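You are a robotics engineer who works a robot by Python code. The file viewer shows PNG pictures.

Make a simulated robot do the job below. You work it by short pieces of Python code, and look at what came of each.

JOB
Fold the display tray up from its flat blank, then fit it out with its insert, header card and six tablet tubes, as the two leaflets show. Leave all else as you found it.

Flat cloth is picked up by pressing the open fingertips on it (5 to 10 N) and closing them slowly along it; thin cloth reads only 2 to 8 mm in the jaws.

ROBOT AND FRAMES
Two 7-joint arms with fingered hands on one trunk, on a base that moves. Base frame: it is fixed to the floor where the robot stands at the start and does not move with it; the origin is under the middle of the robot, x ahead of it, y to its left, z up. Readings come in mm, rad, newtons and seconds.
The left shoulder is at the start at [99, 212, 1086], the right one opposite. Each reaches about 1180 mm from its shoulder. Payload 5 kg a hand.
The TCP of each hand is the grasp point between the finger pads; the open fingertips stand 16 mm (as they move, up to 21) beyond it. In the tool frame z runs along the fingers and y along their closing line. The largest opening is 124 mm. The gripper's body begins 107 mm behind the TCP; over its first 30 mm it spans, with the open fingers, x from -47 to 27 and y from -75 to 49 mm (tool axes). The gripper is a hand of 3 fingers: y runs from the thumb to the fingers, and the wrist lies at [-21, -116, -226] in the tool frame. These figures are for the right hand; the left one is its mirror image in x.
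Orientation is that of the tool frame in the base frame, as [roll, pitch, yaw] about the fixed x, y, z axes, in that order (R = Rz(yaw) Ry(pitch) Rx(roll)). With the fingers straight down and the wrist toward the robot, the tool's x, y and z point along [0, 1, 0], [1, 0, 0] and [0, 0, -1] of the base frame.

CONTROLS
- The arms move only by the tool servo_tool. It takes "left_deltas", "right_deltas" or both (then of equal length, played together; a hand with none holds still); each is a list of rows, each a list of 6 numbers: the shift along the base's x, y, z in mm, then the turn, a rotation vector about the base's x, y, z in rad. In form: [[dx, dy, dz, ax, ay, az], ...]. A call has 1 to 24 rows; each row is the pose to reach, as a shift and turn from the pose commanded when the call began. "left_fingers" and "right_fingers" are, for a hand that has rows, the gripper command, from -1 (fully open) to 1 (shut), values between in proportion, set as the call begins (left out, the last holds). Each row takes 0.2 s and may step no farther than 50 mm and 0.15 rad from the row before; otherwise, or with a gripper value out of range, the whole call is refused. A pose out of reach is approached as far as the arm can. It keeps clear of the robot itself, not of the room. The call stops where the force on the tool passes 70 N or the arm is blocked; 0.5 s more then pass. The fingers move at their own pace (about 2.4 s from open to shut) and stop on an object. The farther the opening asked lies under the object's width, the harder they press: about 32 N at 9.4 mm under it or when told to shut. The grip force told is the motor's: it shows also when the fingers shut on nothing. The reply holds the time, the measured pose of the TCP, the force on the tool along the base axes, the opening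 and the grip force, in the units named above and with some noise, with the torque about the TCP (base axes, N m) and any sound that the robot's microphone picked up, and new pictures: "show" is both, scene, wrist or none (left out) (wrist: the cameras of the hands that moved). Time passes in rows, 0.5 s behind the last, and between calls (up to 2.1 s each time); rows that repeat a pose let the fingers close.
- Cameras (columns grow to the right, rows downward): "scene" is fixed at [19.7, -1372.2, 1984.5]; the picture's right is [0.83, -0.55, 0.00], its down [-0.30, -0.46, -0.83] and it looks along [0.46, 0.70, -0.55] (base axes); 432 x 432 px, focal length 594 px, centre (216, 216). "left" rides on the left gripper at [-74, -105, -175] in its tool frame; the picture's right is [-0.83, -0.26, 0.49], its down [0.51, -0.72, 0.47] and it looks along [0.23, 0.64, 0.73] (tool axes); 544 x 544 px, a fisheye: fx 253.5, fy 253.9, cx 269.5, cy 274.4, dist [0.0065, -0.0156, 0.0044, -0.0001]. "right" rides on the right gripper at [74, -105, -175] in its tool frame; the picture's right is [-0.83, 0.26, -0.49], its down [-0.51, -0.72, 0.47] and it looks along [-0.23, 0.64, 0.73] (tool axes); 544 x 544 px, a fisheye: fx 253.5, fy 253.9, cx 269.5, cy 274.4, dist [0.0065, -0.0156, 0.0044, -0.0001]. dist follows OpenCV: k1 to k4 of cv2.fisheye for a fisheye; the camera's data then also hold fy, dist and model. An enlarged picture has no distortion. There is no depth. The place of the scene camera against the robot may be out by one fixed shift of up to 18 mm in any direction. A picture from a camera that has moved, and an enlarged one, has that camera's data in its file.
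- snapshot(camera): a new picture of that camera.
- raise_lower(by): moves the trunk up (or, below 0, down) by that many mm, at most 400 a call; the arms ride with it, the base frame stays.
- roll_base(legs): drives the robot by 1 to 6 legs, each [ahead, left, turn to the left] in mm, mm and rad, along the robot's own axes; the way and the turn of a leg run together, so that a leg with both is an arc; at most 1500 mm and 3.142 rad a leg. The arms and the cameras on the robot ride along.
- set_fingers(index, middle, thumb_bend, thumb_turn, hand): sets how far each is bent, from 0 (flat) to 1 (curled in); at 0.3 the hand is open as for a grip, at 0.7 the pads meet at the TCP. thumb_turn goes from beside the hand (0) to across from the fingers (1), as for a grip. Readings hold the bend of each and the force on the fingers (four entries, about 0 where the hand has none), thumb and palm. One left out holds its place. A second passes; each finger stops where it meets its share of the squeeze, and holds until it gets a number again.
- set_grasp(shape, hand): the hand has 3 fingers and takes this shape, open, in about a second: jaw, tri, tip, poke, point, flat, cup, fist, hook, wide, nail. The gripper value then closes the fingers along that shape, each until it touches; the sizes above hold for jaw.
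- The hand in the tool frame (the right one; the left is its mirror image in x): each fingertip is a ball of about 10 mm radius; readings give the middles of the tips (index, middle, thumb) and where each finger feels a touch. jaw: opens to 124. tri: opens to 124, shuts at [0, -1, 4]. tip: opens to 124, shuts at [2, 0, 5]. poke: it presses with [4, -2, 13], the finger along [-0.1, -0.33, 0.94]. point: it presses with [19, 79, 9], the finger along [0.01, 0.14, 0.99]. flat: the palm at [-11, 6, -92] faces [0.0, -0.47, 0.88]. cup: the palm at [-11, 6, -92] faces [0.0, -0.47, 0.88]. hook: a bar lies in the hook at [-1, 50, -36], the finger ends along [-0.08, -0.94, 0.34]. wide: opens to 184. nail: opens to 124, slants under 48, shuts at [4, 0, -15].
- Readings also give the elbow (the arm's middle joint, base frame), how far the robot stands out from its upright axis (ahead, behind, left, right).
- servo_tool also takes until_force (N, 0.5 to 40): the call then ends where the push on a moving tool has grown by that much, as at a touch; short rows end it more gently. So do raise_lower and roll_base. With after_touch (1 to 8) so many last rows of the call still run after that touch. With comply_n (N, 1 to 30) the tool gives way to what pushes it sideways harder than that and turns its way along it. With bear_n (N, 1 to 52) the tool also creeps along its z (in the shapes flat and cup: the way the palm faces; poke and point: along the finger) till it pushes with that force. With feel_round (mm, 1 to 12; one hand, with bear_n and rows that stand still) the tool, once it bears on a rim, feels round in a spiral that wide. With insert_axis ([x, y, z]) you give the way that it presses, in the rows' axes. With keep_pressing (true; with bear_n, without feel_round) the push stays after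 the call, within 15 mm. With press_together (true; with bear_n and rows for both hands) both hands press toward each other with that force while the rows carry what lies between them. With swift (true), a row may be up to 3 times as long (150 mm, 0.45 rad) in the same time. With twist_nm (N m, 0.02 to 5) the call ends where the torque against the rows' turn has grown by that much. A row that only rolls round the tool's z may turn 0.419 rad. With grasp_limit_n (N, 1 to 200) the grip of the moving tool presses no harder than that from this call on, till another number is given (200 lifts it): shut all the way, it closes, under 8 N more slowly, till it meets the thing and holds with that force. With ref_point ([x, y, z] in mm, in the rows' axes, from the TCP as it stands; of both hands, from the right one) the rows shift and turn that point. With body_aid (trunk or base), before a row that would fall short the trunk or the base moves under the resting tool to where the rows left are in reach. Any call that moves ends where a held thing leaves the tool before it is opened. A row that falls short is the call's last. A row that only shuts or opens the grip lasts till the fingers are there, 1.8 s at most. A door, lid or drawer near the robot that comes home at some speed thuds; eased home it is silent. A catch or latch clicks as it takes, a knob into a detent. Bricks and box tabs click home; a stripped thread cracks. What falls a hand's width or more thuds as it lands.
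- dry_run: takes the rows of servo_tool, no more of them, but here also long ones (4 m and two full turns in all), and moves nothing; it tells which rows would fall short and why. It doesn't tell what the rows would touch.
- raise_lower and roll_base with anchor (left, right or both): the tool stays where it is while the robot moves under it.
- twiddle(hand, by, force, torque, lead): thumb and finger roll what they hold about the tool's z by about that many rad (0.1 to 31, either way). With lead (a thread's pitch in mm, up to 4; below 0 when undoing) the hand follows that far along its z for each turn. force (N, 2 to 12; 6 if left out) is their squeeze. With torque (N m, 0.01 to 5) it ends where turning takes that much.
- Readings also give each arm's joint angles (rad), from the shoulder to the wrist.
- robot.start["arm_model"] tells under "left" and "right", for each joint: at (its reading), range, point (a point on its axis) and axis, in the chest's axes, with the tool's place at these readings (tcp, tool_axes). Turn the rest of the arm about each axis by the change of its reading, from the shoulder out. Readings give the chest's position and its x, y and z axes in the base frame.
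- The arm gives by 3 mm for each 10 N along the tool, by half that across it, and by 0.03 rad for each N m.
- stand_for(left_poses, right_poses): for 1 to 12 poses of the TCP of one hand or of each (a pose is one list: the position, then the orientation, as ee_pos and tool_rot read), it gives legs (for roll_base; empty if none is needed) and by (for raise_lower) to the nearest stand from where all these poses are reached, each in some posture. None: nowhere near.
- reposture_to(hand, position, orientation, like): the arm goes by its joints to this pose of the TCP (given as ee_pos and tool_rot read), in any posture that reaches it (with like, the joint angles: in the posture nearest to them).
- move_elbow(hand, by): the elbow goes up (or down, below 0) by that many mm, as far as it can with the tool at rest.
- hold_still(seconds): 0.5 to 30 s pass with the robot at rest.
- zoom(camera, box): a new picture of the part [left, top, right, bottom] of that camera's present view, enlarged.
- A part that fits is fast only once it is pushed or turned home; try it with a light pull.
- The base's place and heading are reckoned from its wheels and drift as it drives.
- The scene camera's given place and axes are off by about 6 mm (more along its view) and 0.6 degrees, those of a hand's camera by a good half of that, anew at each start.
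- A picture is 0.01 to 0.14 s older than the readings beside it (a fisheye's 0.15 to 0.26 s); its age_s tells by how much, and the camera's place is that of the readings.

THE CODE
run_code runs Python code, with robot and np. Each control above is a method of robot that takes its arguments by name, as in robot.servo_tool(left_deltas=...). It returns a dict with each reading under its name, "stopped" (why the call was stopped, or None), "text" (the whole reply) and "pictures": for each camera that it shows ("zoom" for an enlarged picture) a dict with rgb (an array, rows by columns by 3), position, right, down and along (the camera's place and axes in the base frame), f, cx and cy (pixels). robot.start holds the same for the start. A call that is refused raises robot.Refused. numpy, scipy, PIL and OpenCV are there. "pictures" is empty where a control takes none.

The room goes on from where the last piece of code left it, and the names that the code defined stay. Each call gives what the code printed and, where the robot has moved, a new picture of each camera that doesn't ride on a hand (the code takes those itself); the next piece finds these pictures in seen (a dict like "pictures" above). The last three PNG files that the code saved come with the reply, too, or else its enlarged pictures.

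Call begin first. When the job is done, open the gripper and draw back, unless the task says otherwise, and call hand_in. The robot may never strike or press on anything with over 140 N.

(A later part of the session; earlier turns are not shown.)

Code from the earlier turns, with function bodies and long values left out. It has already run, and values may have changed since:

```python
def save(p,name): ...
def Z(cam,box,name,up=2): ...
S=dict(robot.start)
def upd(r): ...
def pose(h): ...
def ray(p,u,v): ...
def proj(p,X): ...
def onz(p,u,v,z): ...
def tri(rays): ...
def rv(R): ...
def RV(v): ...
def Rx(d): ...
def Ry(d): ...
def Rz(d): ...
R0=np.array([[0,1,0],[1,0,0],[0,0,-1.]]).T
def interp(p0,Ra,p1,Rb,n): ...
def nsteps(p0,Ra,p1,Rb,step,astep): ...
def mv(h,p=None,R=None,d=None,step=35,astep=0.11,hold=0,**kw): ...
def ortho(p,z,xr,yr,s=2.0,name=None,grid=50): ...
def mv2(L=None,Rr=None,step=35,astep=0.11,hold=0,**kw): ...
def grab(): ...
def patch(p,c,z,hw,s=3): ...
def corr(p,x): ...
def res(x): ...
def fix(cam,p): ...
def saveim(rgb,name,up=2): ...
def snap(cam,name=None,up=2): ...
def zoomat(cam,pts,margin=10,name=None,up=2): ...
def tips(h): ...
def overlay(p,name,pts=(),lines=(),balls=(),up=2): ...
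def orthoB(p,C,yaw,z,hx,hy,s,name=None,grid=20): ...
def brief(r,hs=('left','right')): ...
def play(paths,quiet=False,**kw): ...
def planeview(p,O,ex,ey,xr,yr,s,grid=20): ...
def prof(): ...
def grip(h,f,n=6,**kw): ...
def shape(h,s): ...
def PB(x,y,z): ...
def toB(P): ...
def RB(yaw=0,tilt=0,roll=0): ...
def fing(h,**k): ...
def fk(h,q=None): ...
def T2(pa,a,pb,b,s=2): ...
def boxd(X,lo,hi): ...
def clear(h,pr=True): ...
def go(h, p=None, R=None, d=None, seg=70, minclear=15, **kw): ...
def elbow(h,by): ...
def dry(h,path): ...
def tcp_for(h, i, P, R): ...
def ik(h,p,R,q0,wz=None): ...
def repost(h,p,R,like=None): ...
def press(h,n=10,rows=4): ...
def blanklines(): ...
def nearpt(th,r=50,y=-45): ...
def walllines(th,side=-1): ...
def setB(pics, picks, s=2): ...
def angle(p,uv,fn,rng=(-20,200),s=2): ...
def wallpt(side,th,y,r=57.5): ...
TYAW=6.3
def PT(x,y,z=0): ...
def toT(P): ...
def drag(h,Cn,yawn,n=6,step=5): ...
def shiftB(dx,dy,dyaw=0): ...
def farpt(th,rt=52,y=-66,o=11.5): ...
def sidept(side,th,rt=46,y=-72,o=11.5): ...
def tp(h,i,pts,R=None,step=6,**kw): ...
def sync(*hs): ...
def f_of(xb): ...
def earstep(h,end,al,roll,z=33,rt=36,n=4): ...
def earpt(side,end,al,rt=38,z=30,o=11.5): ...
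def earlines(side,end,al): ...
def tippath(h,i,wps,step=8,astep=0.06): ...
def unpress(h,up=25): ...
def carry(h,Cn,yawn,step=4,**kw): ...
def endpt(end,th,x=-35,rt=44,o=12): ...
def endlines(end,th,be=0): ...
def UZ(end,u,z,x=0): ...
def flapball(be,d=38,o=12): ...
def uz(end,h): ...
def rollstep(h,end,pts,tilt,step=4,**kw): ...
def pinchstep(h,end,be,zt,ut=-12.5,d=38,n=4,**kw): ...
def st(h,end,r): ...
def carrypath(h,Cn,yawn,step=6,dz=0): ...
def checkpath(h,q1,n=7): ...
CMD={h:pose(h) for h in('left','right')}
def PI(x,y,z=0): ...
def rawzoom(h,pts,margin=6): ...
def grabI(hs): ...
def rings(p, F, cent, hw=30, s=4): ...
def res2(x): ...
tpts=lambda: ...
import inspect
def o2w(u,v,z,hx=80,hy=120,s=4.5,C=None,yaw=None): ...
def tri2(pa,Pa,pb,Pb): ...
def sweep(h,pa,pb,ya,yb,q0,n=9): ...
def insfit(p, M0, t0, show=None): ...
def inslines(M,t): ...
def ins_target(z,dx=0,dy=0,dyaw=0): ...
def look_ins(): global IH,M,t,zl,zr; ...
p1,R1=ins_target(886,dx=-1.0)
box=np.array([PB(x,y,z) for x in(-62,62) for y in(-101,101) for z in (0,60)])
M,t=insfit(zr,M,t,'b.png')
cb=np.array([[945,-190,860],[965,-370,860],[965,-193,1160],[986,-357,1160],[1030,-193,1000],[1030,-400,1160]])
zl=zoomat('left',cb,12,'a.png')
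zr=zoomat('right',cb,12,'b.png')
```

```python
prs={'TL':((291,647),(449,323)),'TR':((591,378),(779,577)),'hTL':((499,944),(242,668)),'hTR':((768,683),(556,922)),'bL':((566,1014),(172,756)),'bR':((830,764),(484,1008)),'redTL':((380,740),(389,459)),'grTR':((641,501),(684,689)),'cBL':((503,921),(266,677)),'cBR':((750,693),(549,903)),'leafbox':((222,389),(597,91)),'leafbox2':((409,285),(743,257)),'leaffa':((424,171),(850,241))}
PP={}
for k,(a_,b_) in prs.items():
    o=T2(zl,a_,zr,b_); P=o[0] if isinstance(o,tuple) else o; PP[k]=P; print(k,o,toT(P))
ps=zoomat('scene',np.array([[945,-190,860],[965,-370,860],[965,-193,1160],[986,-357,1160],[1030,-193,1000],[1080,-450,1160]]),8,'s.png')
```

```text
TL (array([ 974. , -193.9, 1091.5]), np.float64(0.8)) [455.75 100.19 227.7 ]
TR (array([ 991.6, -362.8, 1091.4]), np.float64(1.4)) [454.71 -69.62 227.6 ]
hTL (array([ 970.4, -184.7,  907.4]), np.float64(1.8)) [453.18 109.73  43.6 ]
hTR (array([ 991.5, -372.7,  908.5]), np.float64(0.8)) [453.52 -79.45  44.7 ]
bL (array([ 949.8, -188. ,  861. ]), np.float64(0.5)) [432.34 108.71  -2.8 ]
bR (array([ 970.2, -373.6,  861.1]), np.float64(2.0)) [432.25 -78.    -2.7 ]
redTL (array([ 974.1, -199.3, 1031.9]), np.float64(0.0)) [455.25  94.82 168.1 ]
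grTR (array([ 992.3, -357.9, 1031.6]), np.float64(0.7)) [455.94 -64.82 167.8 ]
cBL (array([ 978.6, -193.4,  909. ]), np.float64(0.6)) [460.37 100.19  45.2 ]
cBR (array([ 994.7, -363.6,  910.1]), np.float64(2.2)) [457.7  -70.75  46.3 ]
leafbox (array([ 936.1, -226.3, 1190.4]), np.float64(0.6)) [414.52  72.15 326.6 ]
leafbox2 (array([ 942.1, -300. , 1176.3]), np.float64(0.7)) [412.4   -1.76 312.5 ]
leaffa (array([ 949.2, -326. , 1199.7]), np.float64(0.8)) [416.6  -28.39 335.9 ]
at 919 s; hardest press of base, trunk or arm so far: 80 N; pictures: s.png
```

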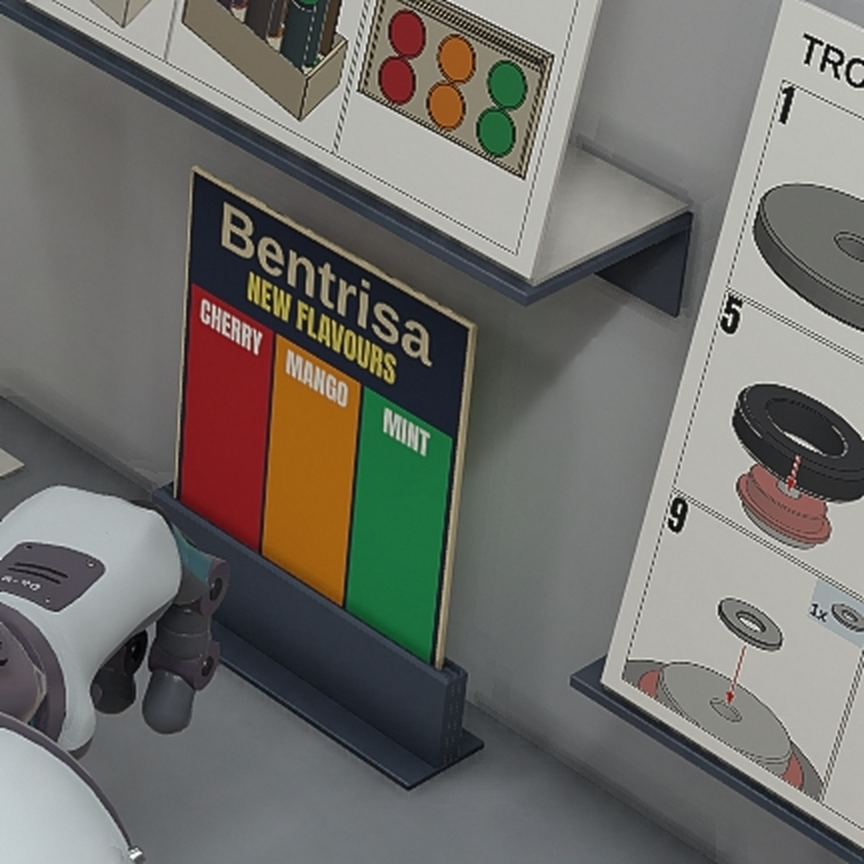

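```python
def TT(k,*a):
    X,e=T2(*a); print(k,X,e,toT(X).round(1)); return X
TT('shelf front right bottom',zl,(718,107),ps,(527,303))
TT('shelf front right top',zl,(716,93),ps,(527,291))
TT('backplate bottom',zl,(612,256),ps,(678,316))
TT('trolley shelf FL',zl,(941,398),ps,(571,676))
TT('card TR',zl,(591,378),ps,(474,323))
TT('card TL',zl,(291,647),ps,(193,167))
TT('base FR',zl,(830,764),ps,(408,786))
for nm,uv in (('base BR',(484,745)),('walledge',(640,795)),('walledge2',(60,430))):
    X=onz(ps,uv[0]/2,uv[1]/2,860); print(nm,X.round(1),toT(X).round(1))
r=go('right',[800,-520,1020],Rz(35)@Ry(-45)@R0,seg=50)
pr=snap('right','c.png'); zr2=zoomat('right',cb,12,'b.png')
```

```text
shelf front right bottom [ 960.4 -433.8 1155.3] 5.7 [ 415.9 -136.8  291.5]
shelf front right top [ 959.5 -434.  1160.5] 6.4 [ 415.  -136.9  296.7]
backplate bottom [1059.  -422.4 1108.8] 5.6 [ 515.2 -136.3  245. ]
trolley shelf FL [ 959.9 -479.9 1000.3] 7.1 [ 410.3 -182.5  136.5]
card TR [1001.4 -363.3 1093. ] 6.6 [464.4 -71.2 229.2]
card TL [ 987.  -192.3 1091. ] 5.4 [468.8 100.4 227.2]
base FR [ 977.  -373.4  862.6] 7.7 [439.  -78.6  -1.2]
base BR [1037.2 -361.9  860. ] [500.1 -73.8  -3.8]
walledge [1071.6 -427.5  860. ] [ 527.1 -142.7   -3.8]
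walledge2 [1027.3  -49.3  860. ] [524.6 238.1  -3.8]
R p [ 799.5 -517.3 1020.2] F [ 0.   0.  -0.1] w 29.3 ff [0.0, 0.0, 0.1, 0.1, 0.0, 0.1] err [-0.5  2.7  0.2] 0.5
right clear axles 67 elbow [256.1, -923.3, 1171.4] q [ 1.17  1.02 -1.18  1.76 -0.23 -0.08  1.44]
at 922 s; hardest press of base, trunk or arm so far: 80 N; pictures: scene, c.png, b.png
```

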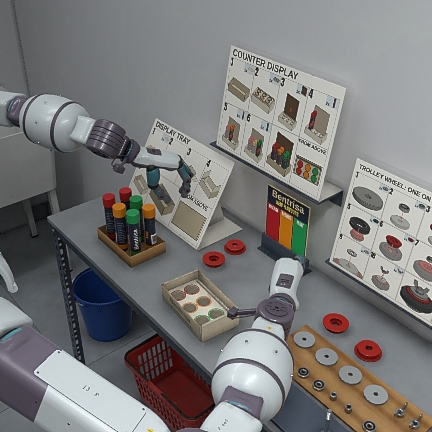

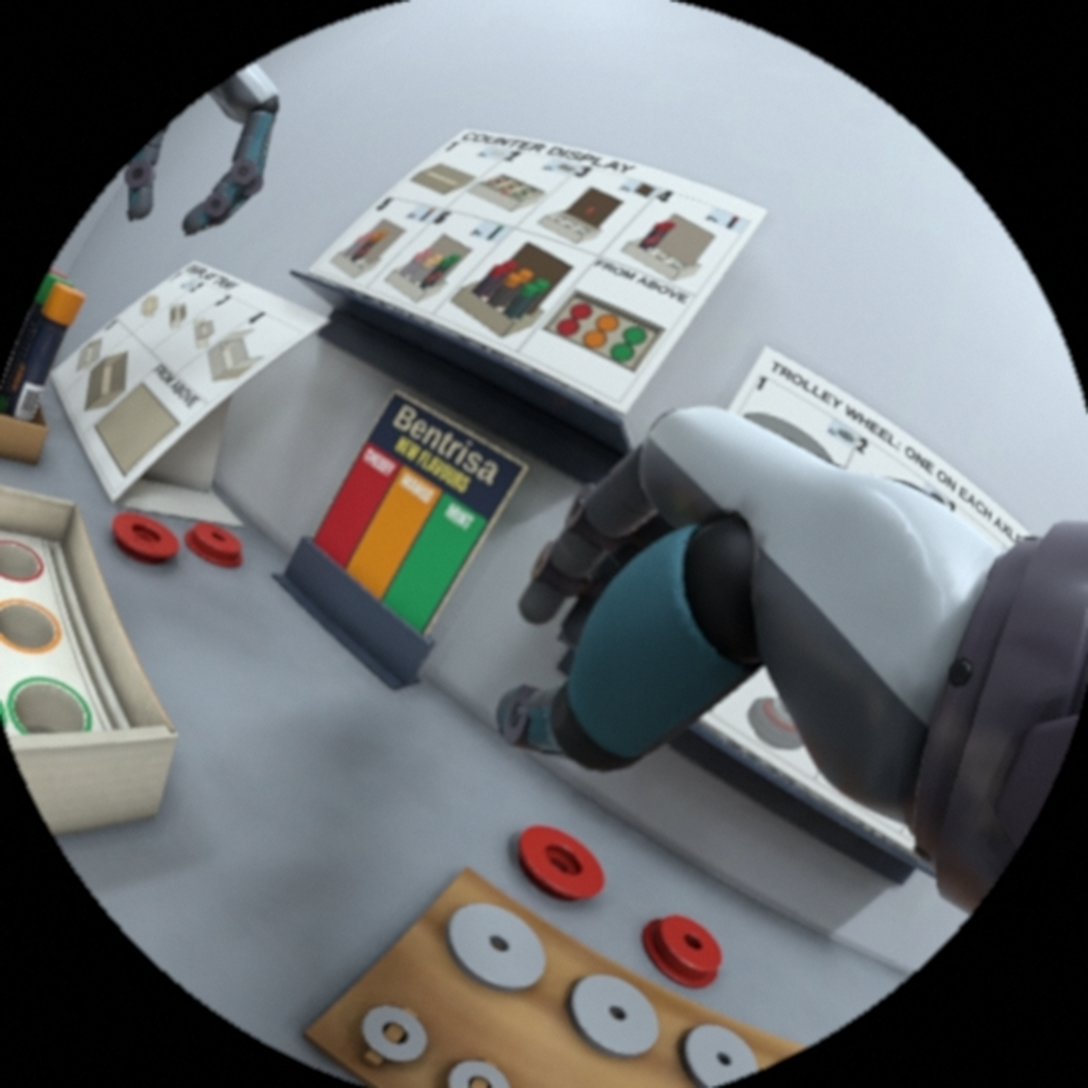

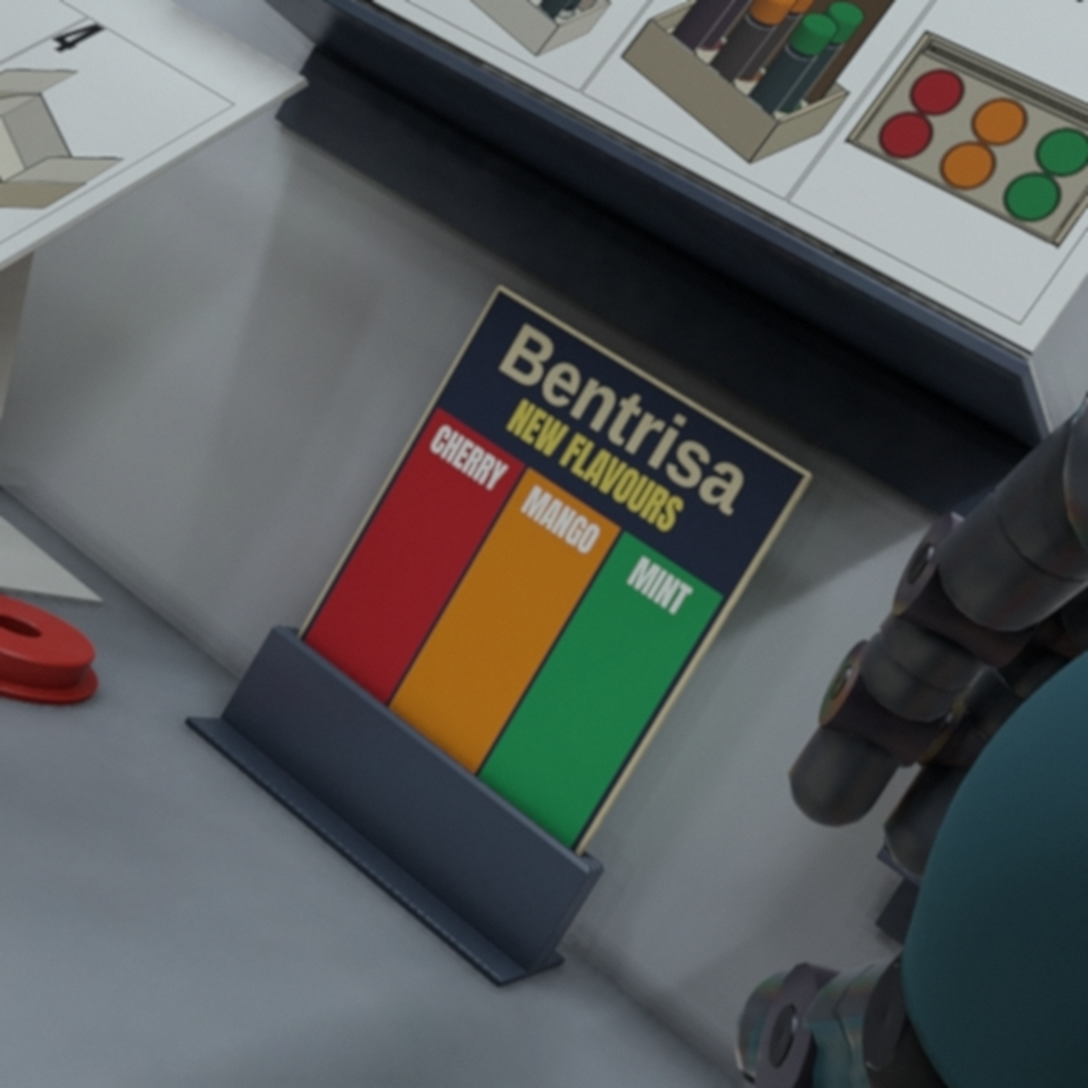

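```python
TT('shelf FR bottom',zl,(718,107),zr2,(1022,374))
TT('shelf FR top',zl,(716,93),zr2,(1030,353))
TT('card TR',zl,(591,378),zr2,(811,473))
TT('card TL',zl,(291,647),zr2,(499,285))
r=go('right',[770,-500,1060],Rz(35)@Ry(-25)@R0,seg=50)
ARC=[]
for b in (0.4,0.5,0.55,0.6,0.65,0.7,0.75,0.8):
    r=upd(robot.set_fingers(index=b,middle=b,thumb_bend=0.35,thumb_turn=1,hand='right')); a=S['right_fingertips']; ARC.append(('f',b,a)); print('f',b,a[0],a[1])
r=upd(robot.set_fingers(index=0.3,middle=0.3,hand='right'))
for b in (0.5,0.6,0.65,0.7,0.75,0.8,0.85,0.9,1.0):
    r=upd(robot.set_fingers(thumb_bend=b,hand='right')); a=S['right_fingertips']; ARC.append(('t',b,a)); print('t',b,a[2])
print({k:v for k,v in S.items() if k.startswith('right')})
```

```text
shelf FR bottom [ 947.5 -430.3 1155.5] 2.6 [ 403.5 -131.9  291.7]
shelf FR top [ 944.1 -429.8 1161.2] 3.4 [ 400.1 -131.   297.4]
card TR [ 987.4 -361.6 1094.1] 2.6 [450.7 -68.  230.3]
card TL [ 969.4 -194.  1094.1] 1.7 [451.2 100.6 230.3]
R p [ 769.2 -498.4 1061.3] F [ 1.2 -0.4 -0.3] w 29.3 ff [0.0, 0.1, 0.0, 0.0, 0.1, 0.0] err [-0.8  1.6  1.3] 0.5
right clear axles 173 elbow [319.6, -918.6, 1370.9] q [ 2.03  1.   -2.06  1.87  0.61 -0.26  1.06]
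f 0.4 [7.9, 50.0, 6.0] [-15.0, 47.2, 5.7]
f 0.5 [7.8, 41.0, 4.6] [-14.7, 42.6, 3.8]
f 0.55 [7.9, 32.7, 4.2] [-15.5, 33.2, 4.0]
f 0.6 [9.0, 24.5, 4.5] [-15.6, 25.7, 4.6]
f 0.65 [9.5, 17.6, 5.3] [-15.8, 16.3, 4.8]
f 0.7 [9.1, 8.8, 5.5] [-16.7, 8.9, 5.2]
f 0.75 [7.6, -2.1, -1.7] [-15.2, -0.4, -4.2]
f 0.8 [7.6, -9.5, -10.7] [-14.2, -10.4, -18.0]
t 0.5 [-0.6, -42.1, 2.9]
t 0.6 [-0.1, -26.1, 3.7]
t 0.65 [0.9, -16.8, 3.0]
t 0.7 [0.5, -7.9, 2.6]
t 0.75 [2.7, 1.5, -1.7]
t 0.8 [4.5, 12.1, -6.2]
t 0.85 [8.9, 20.1, -12.3]
t 0.9 [13.7, 28.9, -22.1]
t 1.0 [17.7, 38.8, -32.5]
{'right_ee_pos': [770.0, -498.2, 1061.0], 'right_tool_rot': [2.712, -0.004, 2.178], 'right_ft_force': [-0.8, -0.7, -0.1], 'right_ft_torque': [0.02, -0.02, -0.04], 'right_gripper_width': 34.1, 'right_grasp_force': 0.1, 'right_shape': 'fingers', 'right_bend': [0.3, 0.3, 0.99, 0.68], 'right_finger forces': [0.1, 0.0, 0.1, 0.0, 0.0, 0.1], 'right_fingertips': [[9.3, 70.5, 4.2], [-15.0, 71.3, 5.0], [17.7, 38.8, -32.5]], 'right_joint angles': [2.037, 0.995, -2.063, 1.873, 0.609, -0.264, 1.061], 'right_elbow': [317.8, -916.0, 1370.5], "right joints allow a turn about the tool's z of": [2.618, -5.585], 'right_mean force': [-0.07, -0.25, -0.08], 'right hand out of reach, approached as far as the arm can': 'row 1', 'right_touch': [[0.4, 39.7, 4.5], None, [-0.7, -43.2, 2.8]], 'right_still pressing with': 16}
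at 945 s; hardest press of base, trunk or arm so far: 80 N; pictures: scene
```

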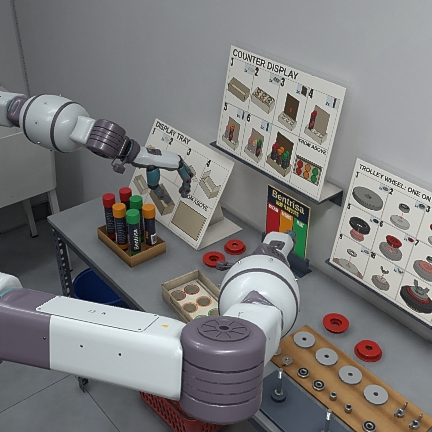

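```python
upd(robot.set_fingers(thumb_bend=0.3,hand='right'))
shape('right','wide'); sync('right')
for f in (-1,-0.9,-0.8,-0.7,-0.5):
    r=grip('right',f,n=4,quiet=True); print(f,S['right_fingertips'],S['right_gripper_width'],S['right_bend'])
r=grip('right',-1,n=5,quiet=True); print(S['right_fingertips'],S['right_gripper_width'])
zl3=zoomat('left',np.vstack([tips('right'),pose('right')[0]+pose('right')[1]@[0,-116,-226]]),25,'a.png')
snap('right','c.png');
```

```text
-1 [[8.8, 100.7, -19.0], [-14.6, 102.1, -17.9], [-0.1, -103.6, -19.8]] 183.8 [0.15, 0.16, 0.0, 1.0]
-0.9 [[9.2, 97.2, -15.2], [-14.9, 96.9, -13.5], [-0.3, -97.5, -15.3]] 175.1 [0.17, 0.19, 0.0, 1.0]
-0.8 [[9.4, 91.3, -9.9], [-15.9, 92.9, -9.2], [-0.3, -94.6, -10.0]] 164.9 [0.21, 0.21, 0.0, 1.0]
-0.7 [[7.8, 87.9, -6.7], [-15.6, 87.7, -6.1], [0.5, -87.3, -8.0]] 156.0 [0.23, 0.23, 0.0, 1.0]
-0.5 [[8.3, 78.3, 0.6], [-14.8, 79.0, 1.2], [-0.1, -79.4, -1.6]] 137.7 [0.28, 0.27, 0.16, 0.97]
[[8.5, 101.1, -18.1], [-16.1, 100.6, -18.1], [-0.1, -102.8, -19.3]] 183.8
at 958 s; hardest press of base, trunk or arm so far: 80 N; pictures: scene, a.png, c.png
```

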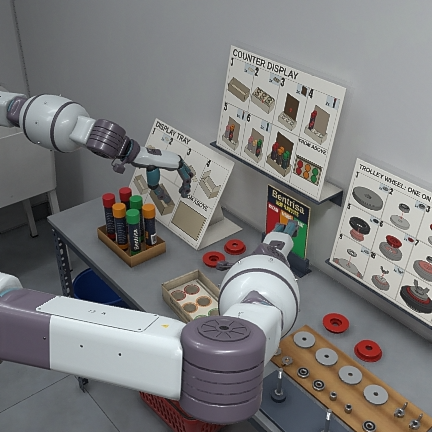

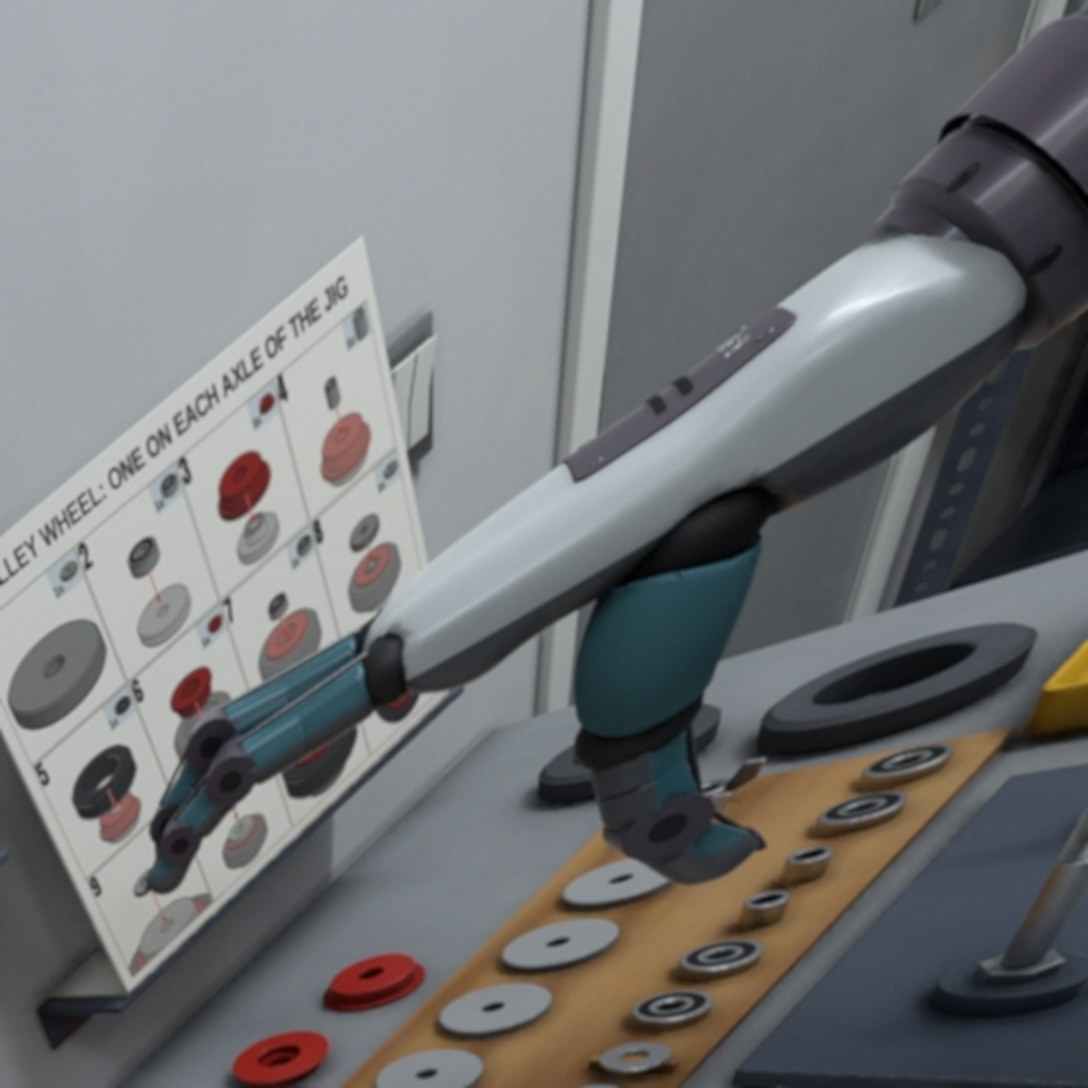

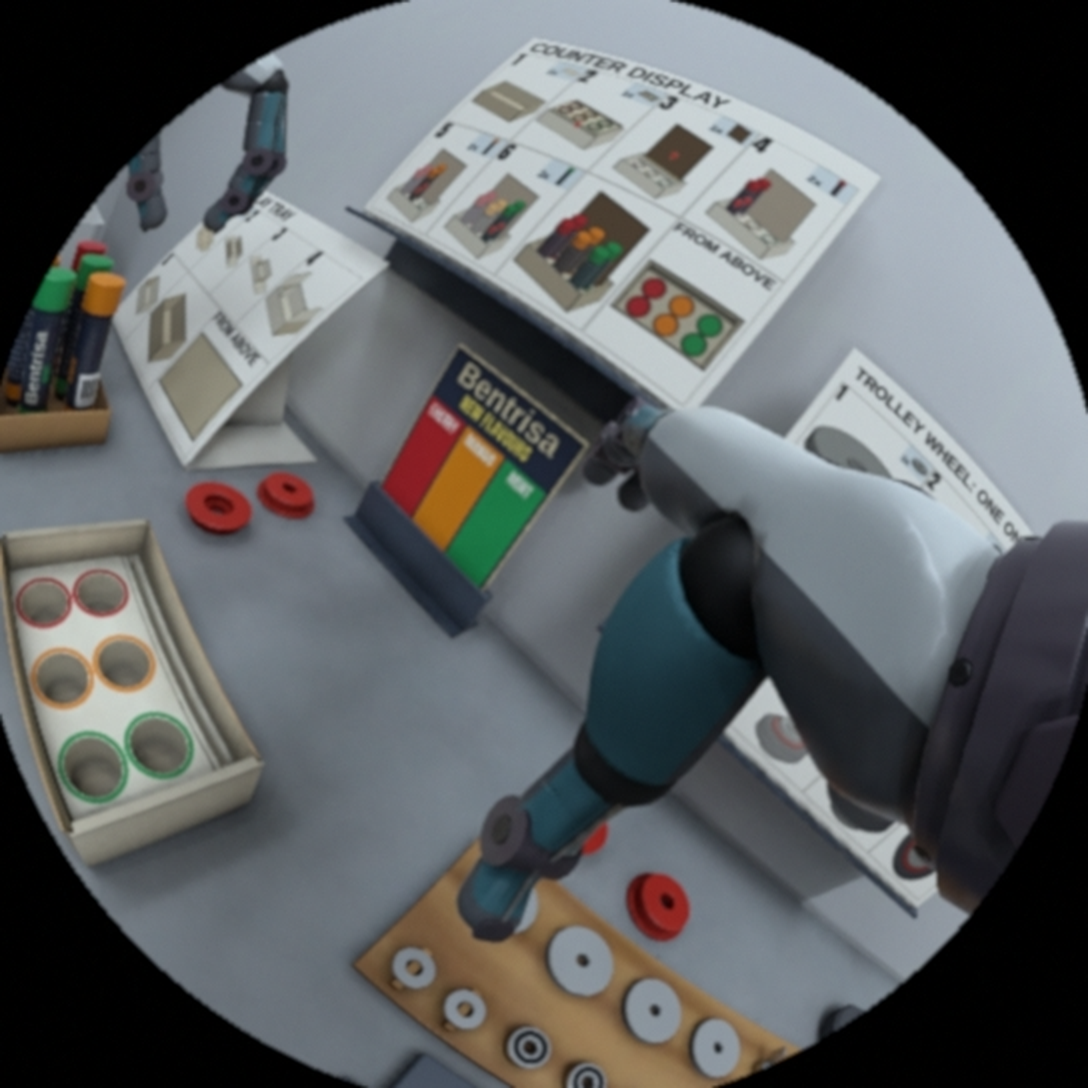

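```python
ph,Rh=pose('right')
def ontool(p,u,v,x0=0):
    o,d=ray(p,u/2,v/2); ot=Rh.T@(o-ph); dt=Rh.T@d; s=(x0-ot[0])/dt[0]; return (ot+s*dt)
OUT=[ontool(zl3,u,v,-10) for u,v in[(150,880),(200,720),(365,628),(440,562),(560,468),(780,300),(880,232),(905,178),(945,125),(1088,15)]]
print(np.round(OUT,0))
for th in (10,15,20,25,30):
    c,s=np.cos(np.radians(th)),np.sin(np.radians(th)); pv={10:(6,3),15:(11,1.5),20:(14,1),25:(17,0),30:(21,-1)}[th]
    O=np.array([[454+(y-pv[0])*c+(z-pv[1])*s, -56-(y-pv[0])*s+(z-pv[1])*c] for x,y,z in OUT[2:]])
    L=np.vstack([np.linspace(O[i],O[i+1],20) for i in range(len(O)-1)])
    def dist(cx,cy): return np.min(np.hypot(np.maximum(0,cx-L[:,0]),np.maximum(0,L[:,1]-cy)))
    print(th,'shelf',dist(401,-180).round(),'leaflet',dist(412,-188).round(),O.round().tolist())
shape('right','jaw'); sync('right'); grip('right',0.4,n=3,quiet=True)
pL=snap('left'); 
TT('trolley leaflet BL',zl3,(129,991),zl,(951,371)); TT('trolley shelf back-left',zl3,(38,1006),zl,(776,402))
```

```text
[[ -10.  110.   -8.]
 [ -10.  103.  -80.]
 [ -10.   48. -105.]
 [ -10.   31. -121.]
 [ -10.    7. -139.]
 [ -10.  -26. -163.]
 [ -10.  -39. -170.]
 [ -10.  -38. -177.]
 [ -10.  -39. -184.]
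 [ -10.  -53. -193.]]
10 shelf 0.0 leaflet 0.0 [[476.0, -169.0], [457.0, -182.0], [430.0, -196.0], [393.0, -213.0], [379.0, -218.0], [380.0, -226.0], [377.0, -232.0], [362.0, -238.0]]
15 shelf 0.0 leaflet 0.0 [[462.0, -168.0], [441.0, -179.0], [414.0, -190.0], [375.0, -205.0], [361.0, -208.0], [361.0, -216.0], [358.0, -222.0], [342.0, -227.0]]
20 shelf 0.0 leaflet 7.0 [[449.0, -167.0], [428.0, -176.0], [400.0, -185.0], [360.0, -196.0], [346.0, -198.0], [344.0, -206.0], [341.0, -211.0], [325.0, -215.0]]
25 shelf 6.0 leaflet 16.0 [[437.0, -164.0], [415.0, -171.0], [386.0, -177.0], [346.0, -185.0], [331.0, -186.0], [329.0, -194.0], [325.0, -199.0], [310.0, -201.0]]
30 shelf 15.0 leaflet 25.0 [[425.0, -159.0], [402.0, -164.0], [373.0, -168.0], [332.0, -172.0], [317.0, -172.0], [315.0, -179.0], [311.0, -184.0], [294.0, -185.0]]
trolley leaflet BL [ 565.2 -195.9 1240.3] 0.0 [ 49.2 143.1 376.5]
trolley shelf back-left [ 565.8 -189.6 1243.6] 0.1 [ 50.5 149.3 379.8]
at 962 s; hardest press of base, trunk or arm so far: 80 N; pictures: scene
```

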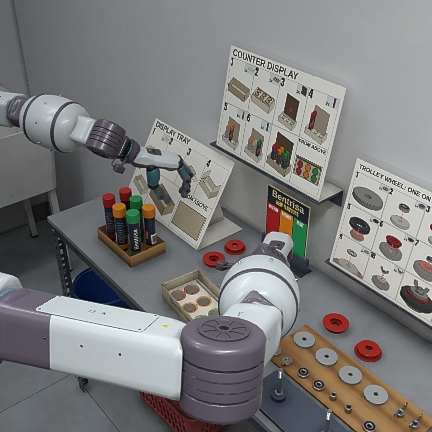

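```python
TT('trolley leaflet BL',zl,(951,371),ps,(602,684))
def RC(th,tilt=0,yaw=None):
    yaw=TYAW if yaw is None else yaw
    c,s=np.cos(np.radians(th)),np.sin(np.radians(th))
    return (yaw if np.ndim(yaw)==2 else Rz(yaw))@Rx(tilt)@np.array([[0,c,s],[0,-s,c],[1,0,0.]])
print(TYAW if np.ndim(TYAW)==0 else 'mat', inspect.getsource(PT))
def PTz(x,y,z): P=np.array(list(PT(x,y)[:2])+[z]); return P
Rc=RC(27)
PIN=np.array([0,18.5,-0.5])
for nm,P in (('pre',PTz(370,-110,1050)),('grip',PTz(454,-56,1050)),('lift',PTz(454,-56,1102)),('tray',PB(47,-72,190+40))):
    for wz in (1200,1380):
        q,e=ik('right',P-Rc@PIN,Rc,np.array(S['right_joint angles']),wz=wz); Pq,_,_,_=fk('right',q); print(nm,q.round(2),round(e,1),Pq[3].round(),Pq[5].round())
p0,Ra=CMD['right']; dry('right',interp(p0,Ra,PTz(340,-130,1060),Rc,12))
```

```text
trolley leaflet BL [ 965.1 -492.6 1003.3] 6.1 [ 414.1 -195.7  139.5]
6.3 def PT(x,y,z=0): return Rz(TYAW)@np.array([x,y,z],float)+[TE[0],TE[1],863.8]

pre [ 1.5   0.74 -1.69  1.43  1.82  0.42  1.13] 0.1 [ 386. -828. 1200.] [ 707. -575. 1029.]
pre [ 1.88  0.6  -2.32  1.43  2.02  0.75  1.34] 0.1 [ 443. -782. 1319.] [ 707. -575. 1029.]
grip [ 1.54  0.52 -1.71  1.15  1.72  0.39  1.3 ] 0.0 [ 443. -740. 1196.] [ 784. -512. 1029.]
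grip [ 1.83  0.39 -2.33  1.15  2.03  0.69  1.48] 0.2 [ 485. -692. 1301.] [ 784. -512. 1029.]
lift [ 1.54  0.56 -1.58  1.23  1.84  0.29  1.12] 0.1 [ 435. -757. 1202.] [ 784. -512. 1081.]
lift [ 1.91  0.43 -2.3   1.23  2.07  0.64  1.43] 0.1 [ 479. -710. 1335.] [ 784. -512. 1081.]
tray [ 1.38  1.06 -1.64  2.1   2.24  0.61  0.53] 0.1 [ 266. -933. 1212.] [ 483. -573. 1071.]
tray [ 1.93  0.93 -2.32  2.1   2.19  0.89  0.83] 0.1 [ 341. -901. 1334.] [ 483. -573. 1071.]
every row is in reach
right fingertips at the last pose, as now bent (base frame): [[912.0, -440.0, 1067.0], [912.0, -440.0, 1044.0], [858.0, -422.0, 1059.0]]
at 962 s; hardest press of base, trunk or arm so far: 80 N; pictures: scene
```

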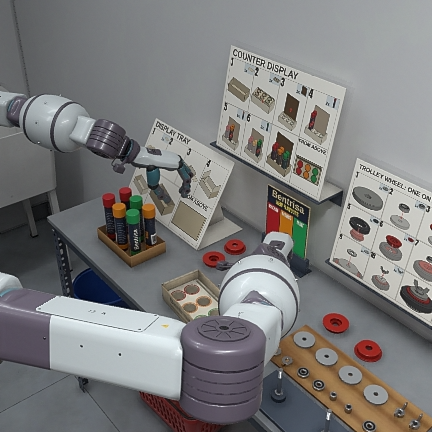

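```python
ppre=PTz(320,-110,1070)
q,e=ik('right',ppre,Rc,np.array([1.88,0.6,-2.32,1.43,2.02,0.75,1.34]),wz=1380); print(q.round(2),e); checkpath('right',q,6)
r=repost('right',ppre,Rc,like=q)
r=fing('right',index=0.35,middle=0.35,thumb_bend=0.785,thumb_turn=1)
snap('right','c.png'); snap('left','a.png');
```

```text
[ 1.92  0.68 -2.32  1.56  2.05  0.75  1.27] 0.09178726708816064
elb [ 318. -917. 1370.] wr [ 618. -629. 1218.] tcp [ 769. -498. 1061.] cam [ 589. -533. 1177.]
elb [ 341. -899. 1366.] wr [ 633. -620. 1183.] tcp [ 750. -444. 1041.] cam [ 598. -517. 1178.]
elb [ 364. -879. 1360.] wr [ 646. -611. 1148.] tcp [ 750. -404. 1043.] cam [ 619. -511. 1179.]
elb [ 385. -858. 1352.] wr [ 657. -603. 1114.] tcp [ 773. -384. 1056.] cam [ 647. -515. 1175.]
elb [ 404. -836. 1344.] wr [ 666. -595. 1081.] tcp [ 814. -388. 1067.] cam [ 677. -526. 1164.]
elb [ 422. -813. 1335.] wr [ 674. -588. 1049.] tcp [ 862. -418. 1070.] cam [ 702. -544. 1144.]
solution.py:74: UserWarning: Gimbal lock detected. Setting third angle to zero since it is not possible to uniquely determine all angles.
R p [ 862.1 -416.9 1070.1] F [ 0.3  0.5 -0.4] w 38.1 ff [0.0, 0.1, 0.0, 0.0, 0.0, 0.0] err [-0.   0.8  0.1] 0.3
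right clear axles 55 elbow [410.8, -827.6, 1309.2] q [ 1.84  0.72 -2.2   1.57  2.02  0.69  1.21]
[0.4, 0.41, 0.76, 1.0] [[7.2, 57.3, 5.3], [-15.3, 54.1, 6.1], [4.0, 3.8, -2.9]]
at 966 s; hardest press of base, trunk or arm so far: 80 N; pictures: scene, c.png, a.png
```

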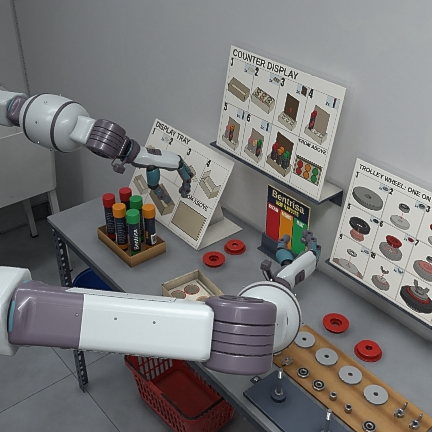

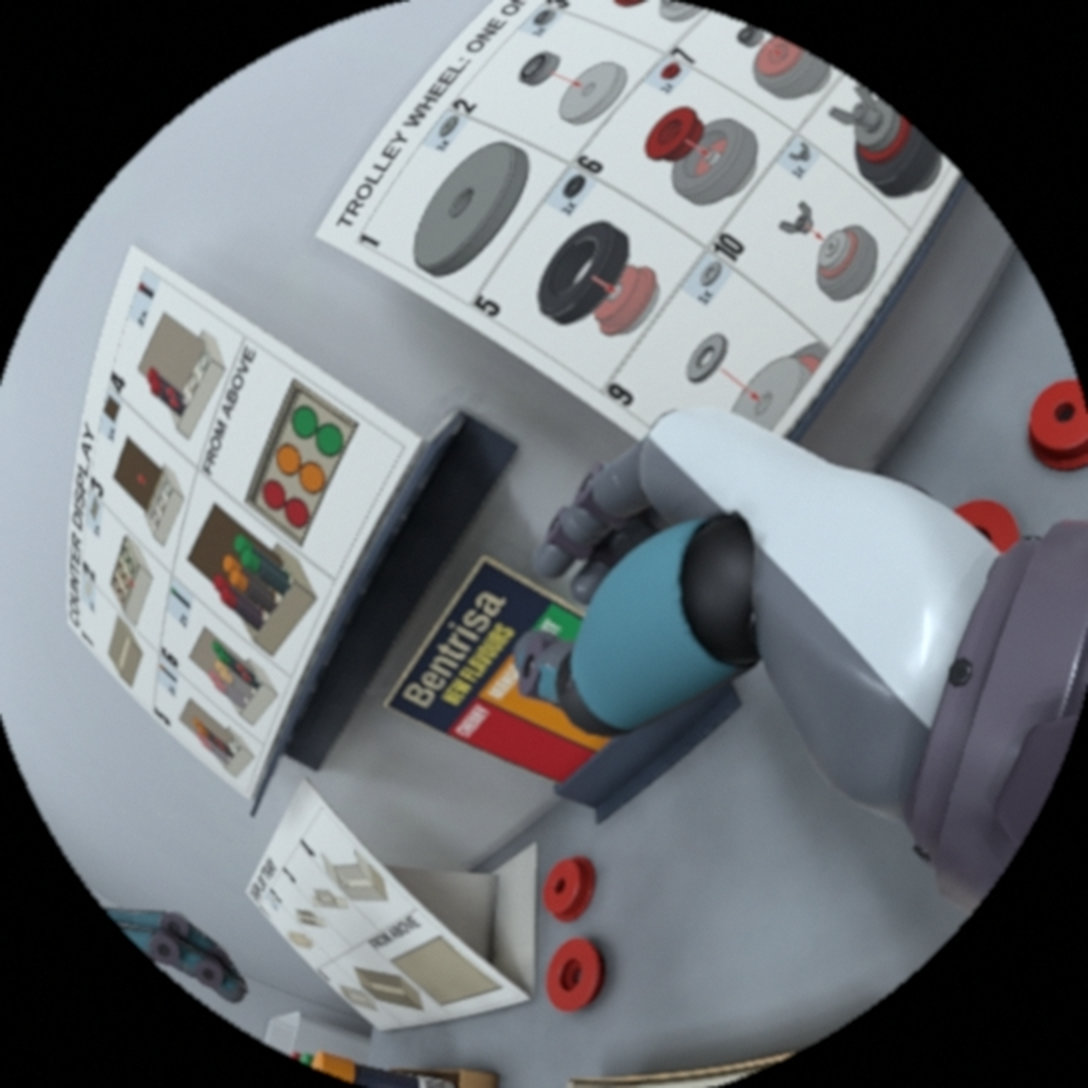

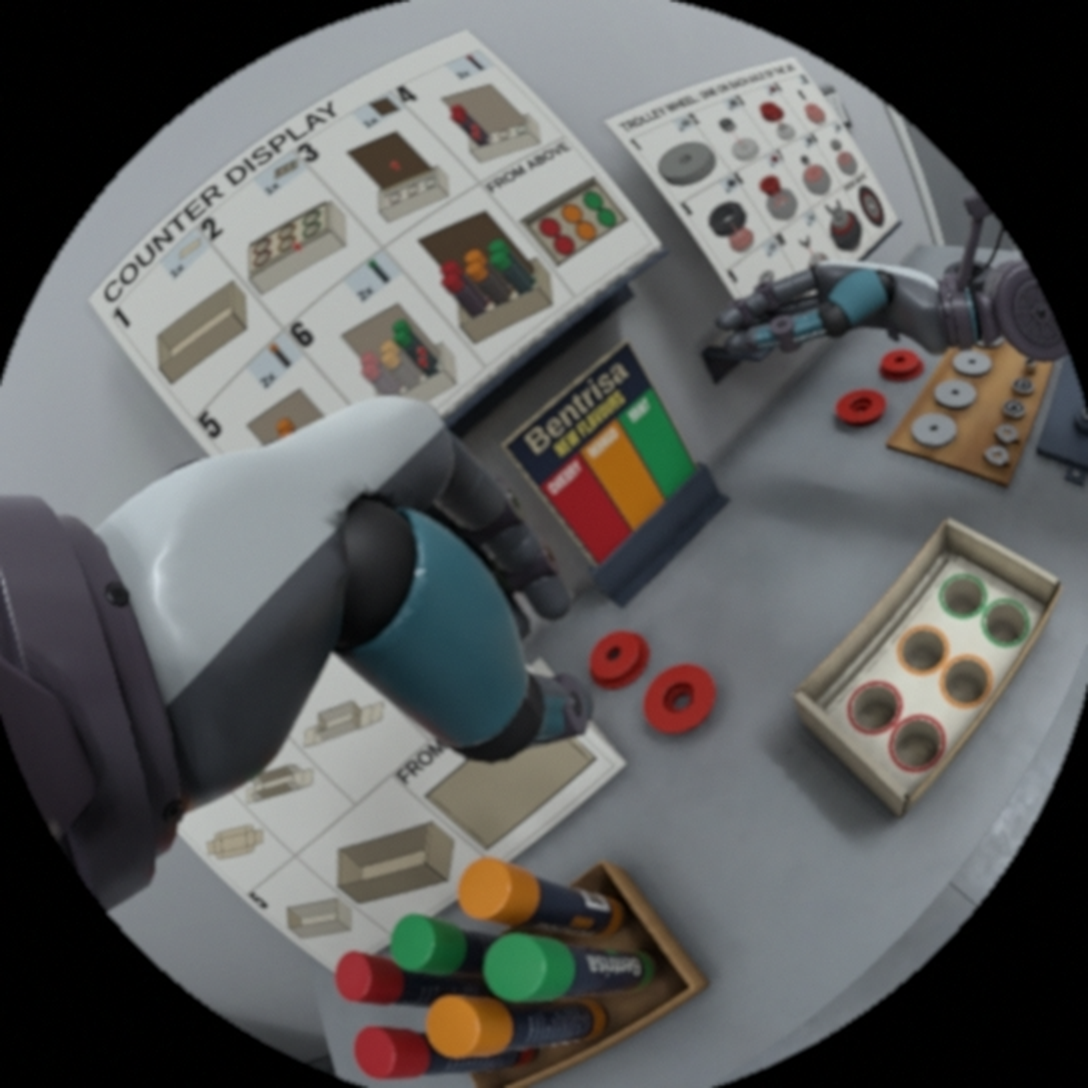

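```python
def nsx(th=27):
    c,s=np.cos(np.radians(th)),np.sin(np.radians(th)); a=np.array(S['right_fingertips'])
    return np.stack([a[:,1]*c+a[:,2]*s,-a[:,1]*s+a[:,2]*c,a[:,0]],1).round(1).tolist()
r=play({'right':[CMD['right']]*3},grasp_limit_n=16,quiet=True); print(S['right_fingertips'],S['right_bend'],nsx())
r=fing('right',index=0.55,middle=0.55); r=upd(robot.hold_still(seconds=0.5)); print(nsx(),S['right_finger forces'])
r=fing('right',index=0.68,middle=0.60); r=upd(robot.hold_still(seconds=1)); print(nsx(),S['right_bend'],S['right_finger forces'],S['right_grasp_force'],r.get('right_touch'))
zoomat('right',tips('right'),45,'b.png'); zoomat('left',tips('right'),25,'a.png');
```

```text
[[8.4, 63.8, 5.2], [-15.8, 64.8, 5.0], [4.3, 8.3, -3.8]] [0.35, 0.35, 0.79, 1.0] [[59.2, -24.3, 8.4], [60.0, -25.0, -15.8], [5.7, -7.2, 4.3]]
[0.51, 0.53, 0.78, 1.0] [[8.2, 37.3, 6.6], [-15.6, 35.5, 5.8], [4.3, 8.3, -3.8]]
[[32.1, -10.3, 9.0], [31.7, -10.7, -16.9], [5.7, -7.2, 4.3]] [0.0, 0.0, 0.1, 0.0, 0.1, 0.1]
[0.62, 0.6, 0.76, 1.0] [[9.0, 19.1, 7.0], [-15.9, 25.7, 4.7], [3.2, 6.4, -3.3]]
[[18.7, -3.0, 9.3], [25.0, -7.5, -15.9], [3.2, -5.1, 2.0]] [0.64, 0.6, 0.75, 1.0] [0.0, 0.0, 0.1, 0.0, 0.1, 0.0] 0.1 None
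at 971 s; hardest press of base, trunk or arm so far: 80 N; pictures: scene, b.png, a.png
```

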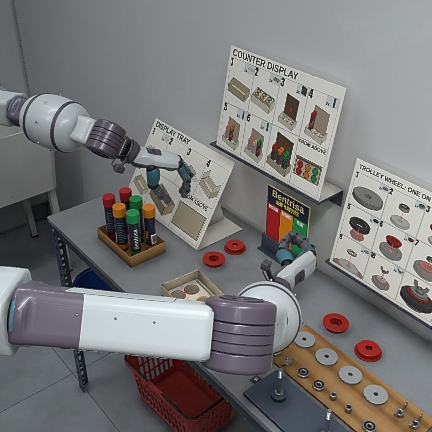

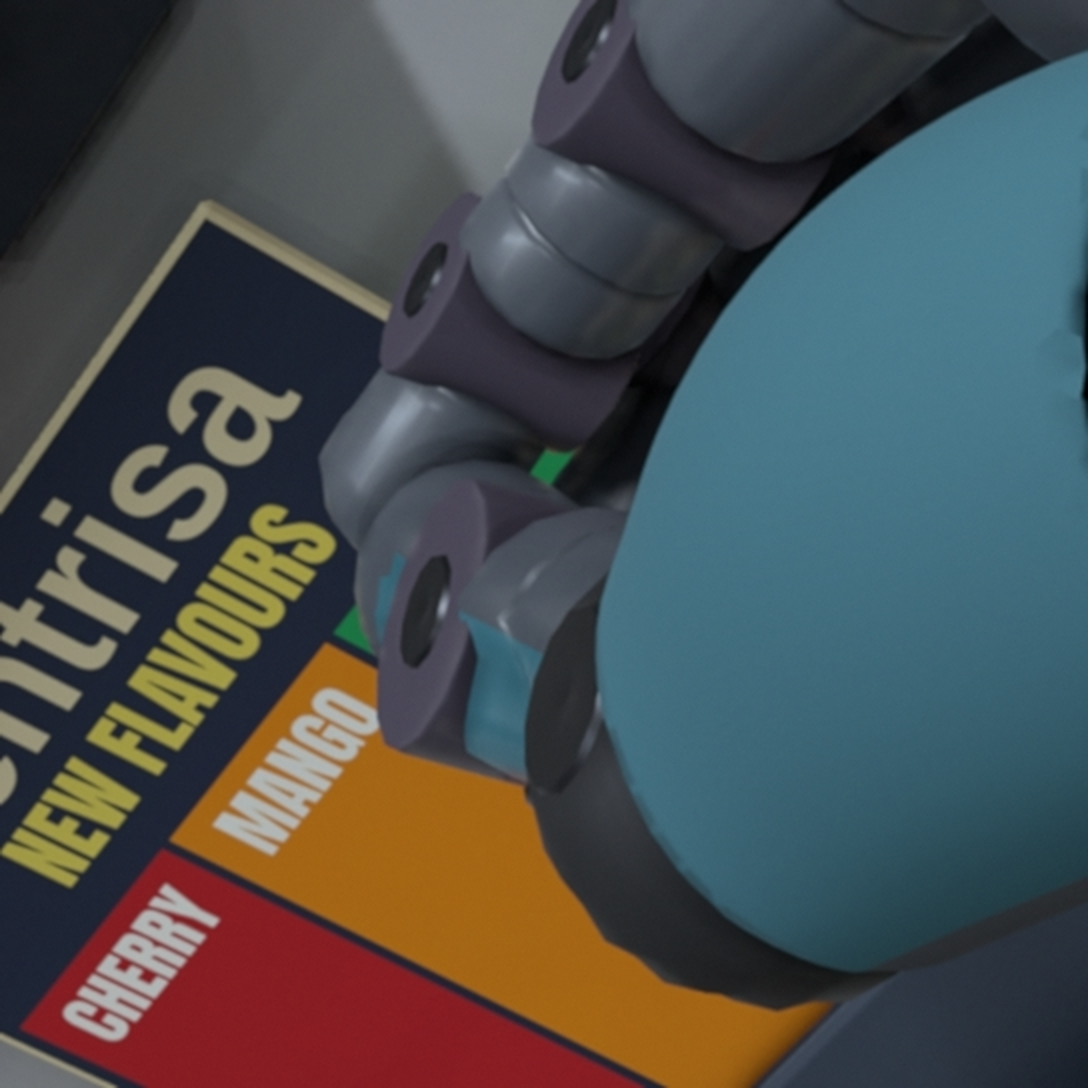

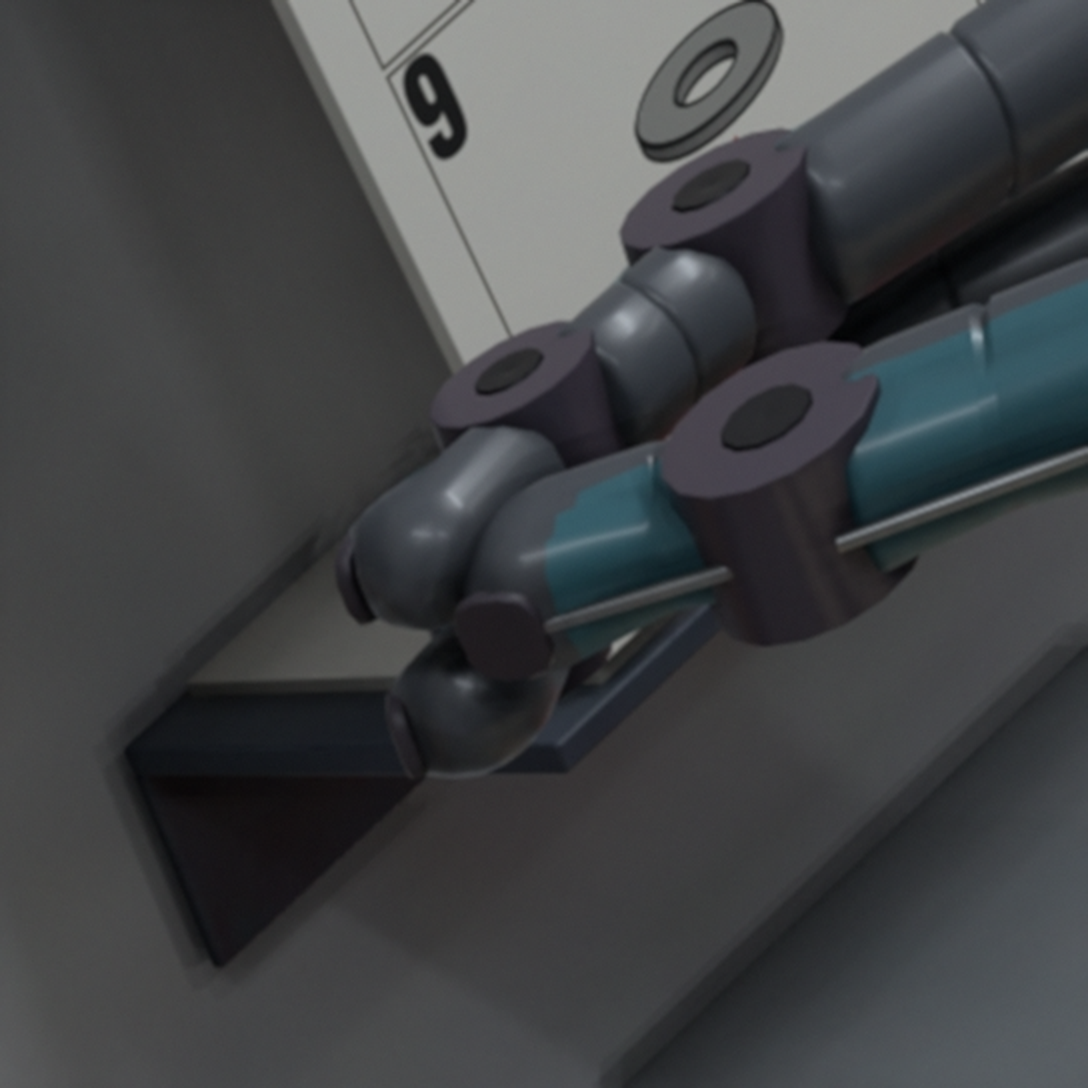

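```python
r=fing('right',index=0.38,middle=0.38,thumb_bend=0.77)
r=mv('right',PTz(350,-110,1060),hold=2)
zr3=zoomat('right',np.array([PP['TL'],PP['TR'],PP['hTL'],PP['redTL']]),10,'b.png')
```

```text
[0.46, 0.43, 0.77, 1.0] [[7.6, 43.9, 6.8], [-14.9, 52.9, 6.1], [4.5, 5.0, -2.9]]
R p [ 891.8 -415.  1059.6] F [ 0.5  0.1 -0.3] w 38.5 ff [0.1, 0.1, 0.0, 0.0, 0.0, 0.1] err [-0.2 -0.6 -0.4] 0.3
  > left_mean force: [-0.26, 0.14, 0.1]
  > right_mean force: [0.27, -0.01, -0.05]
at 974 s; hardest press of base, trunk or arm so far: 80 N; pictures: scene, b.png
```

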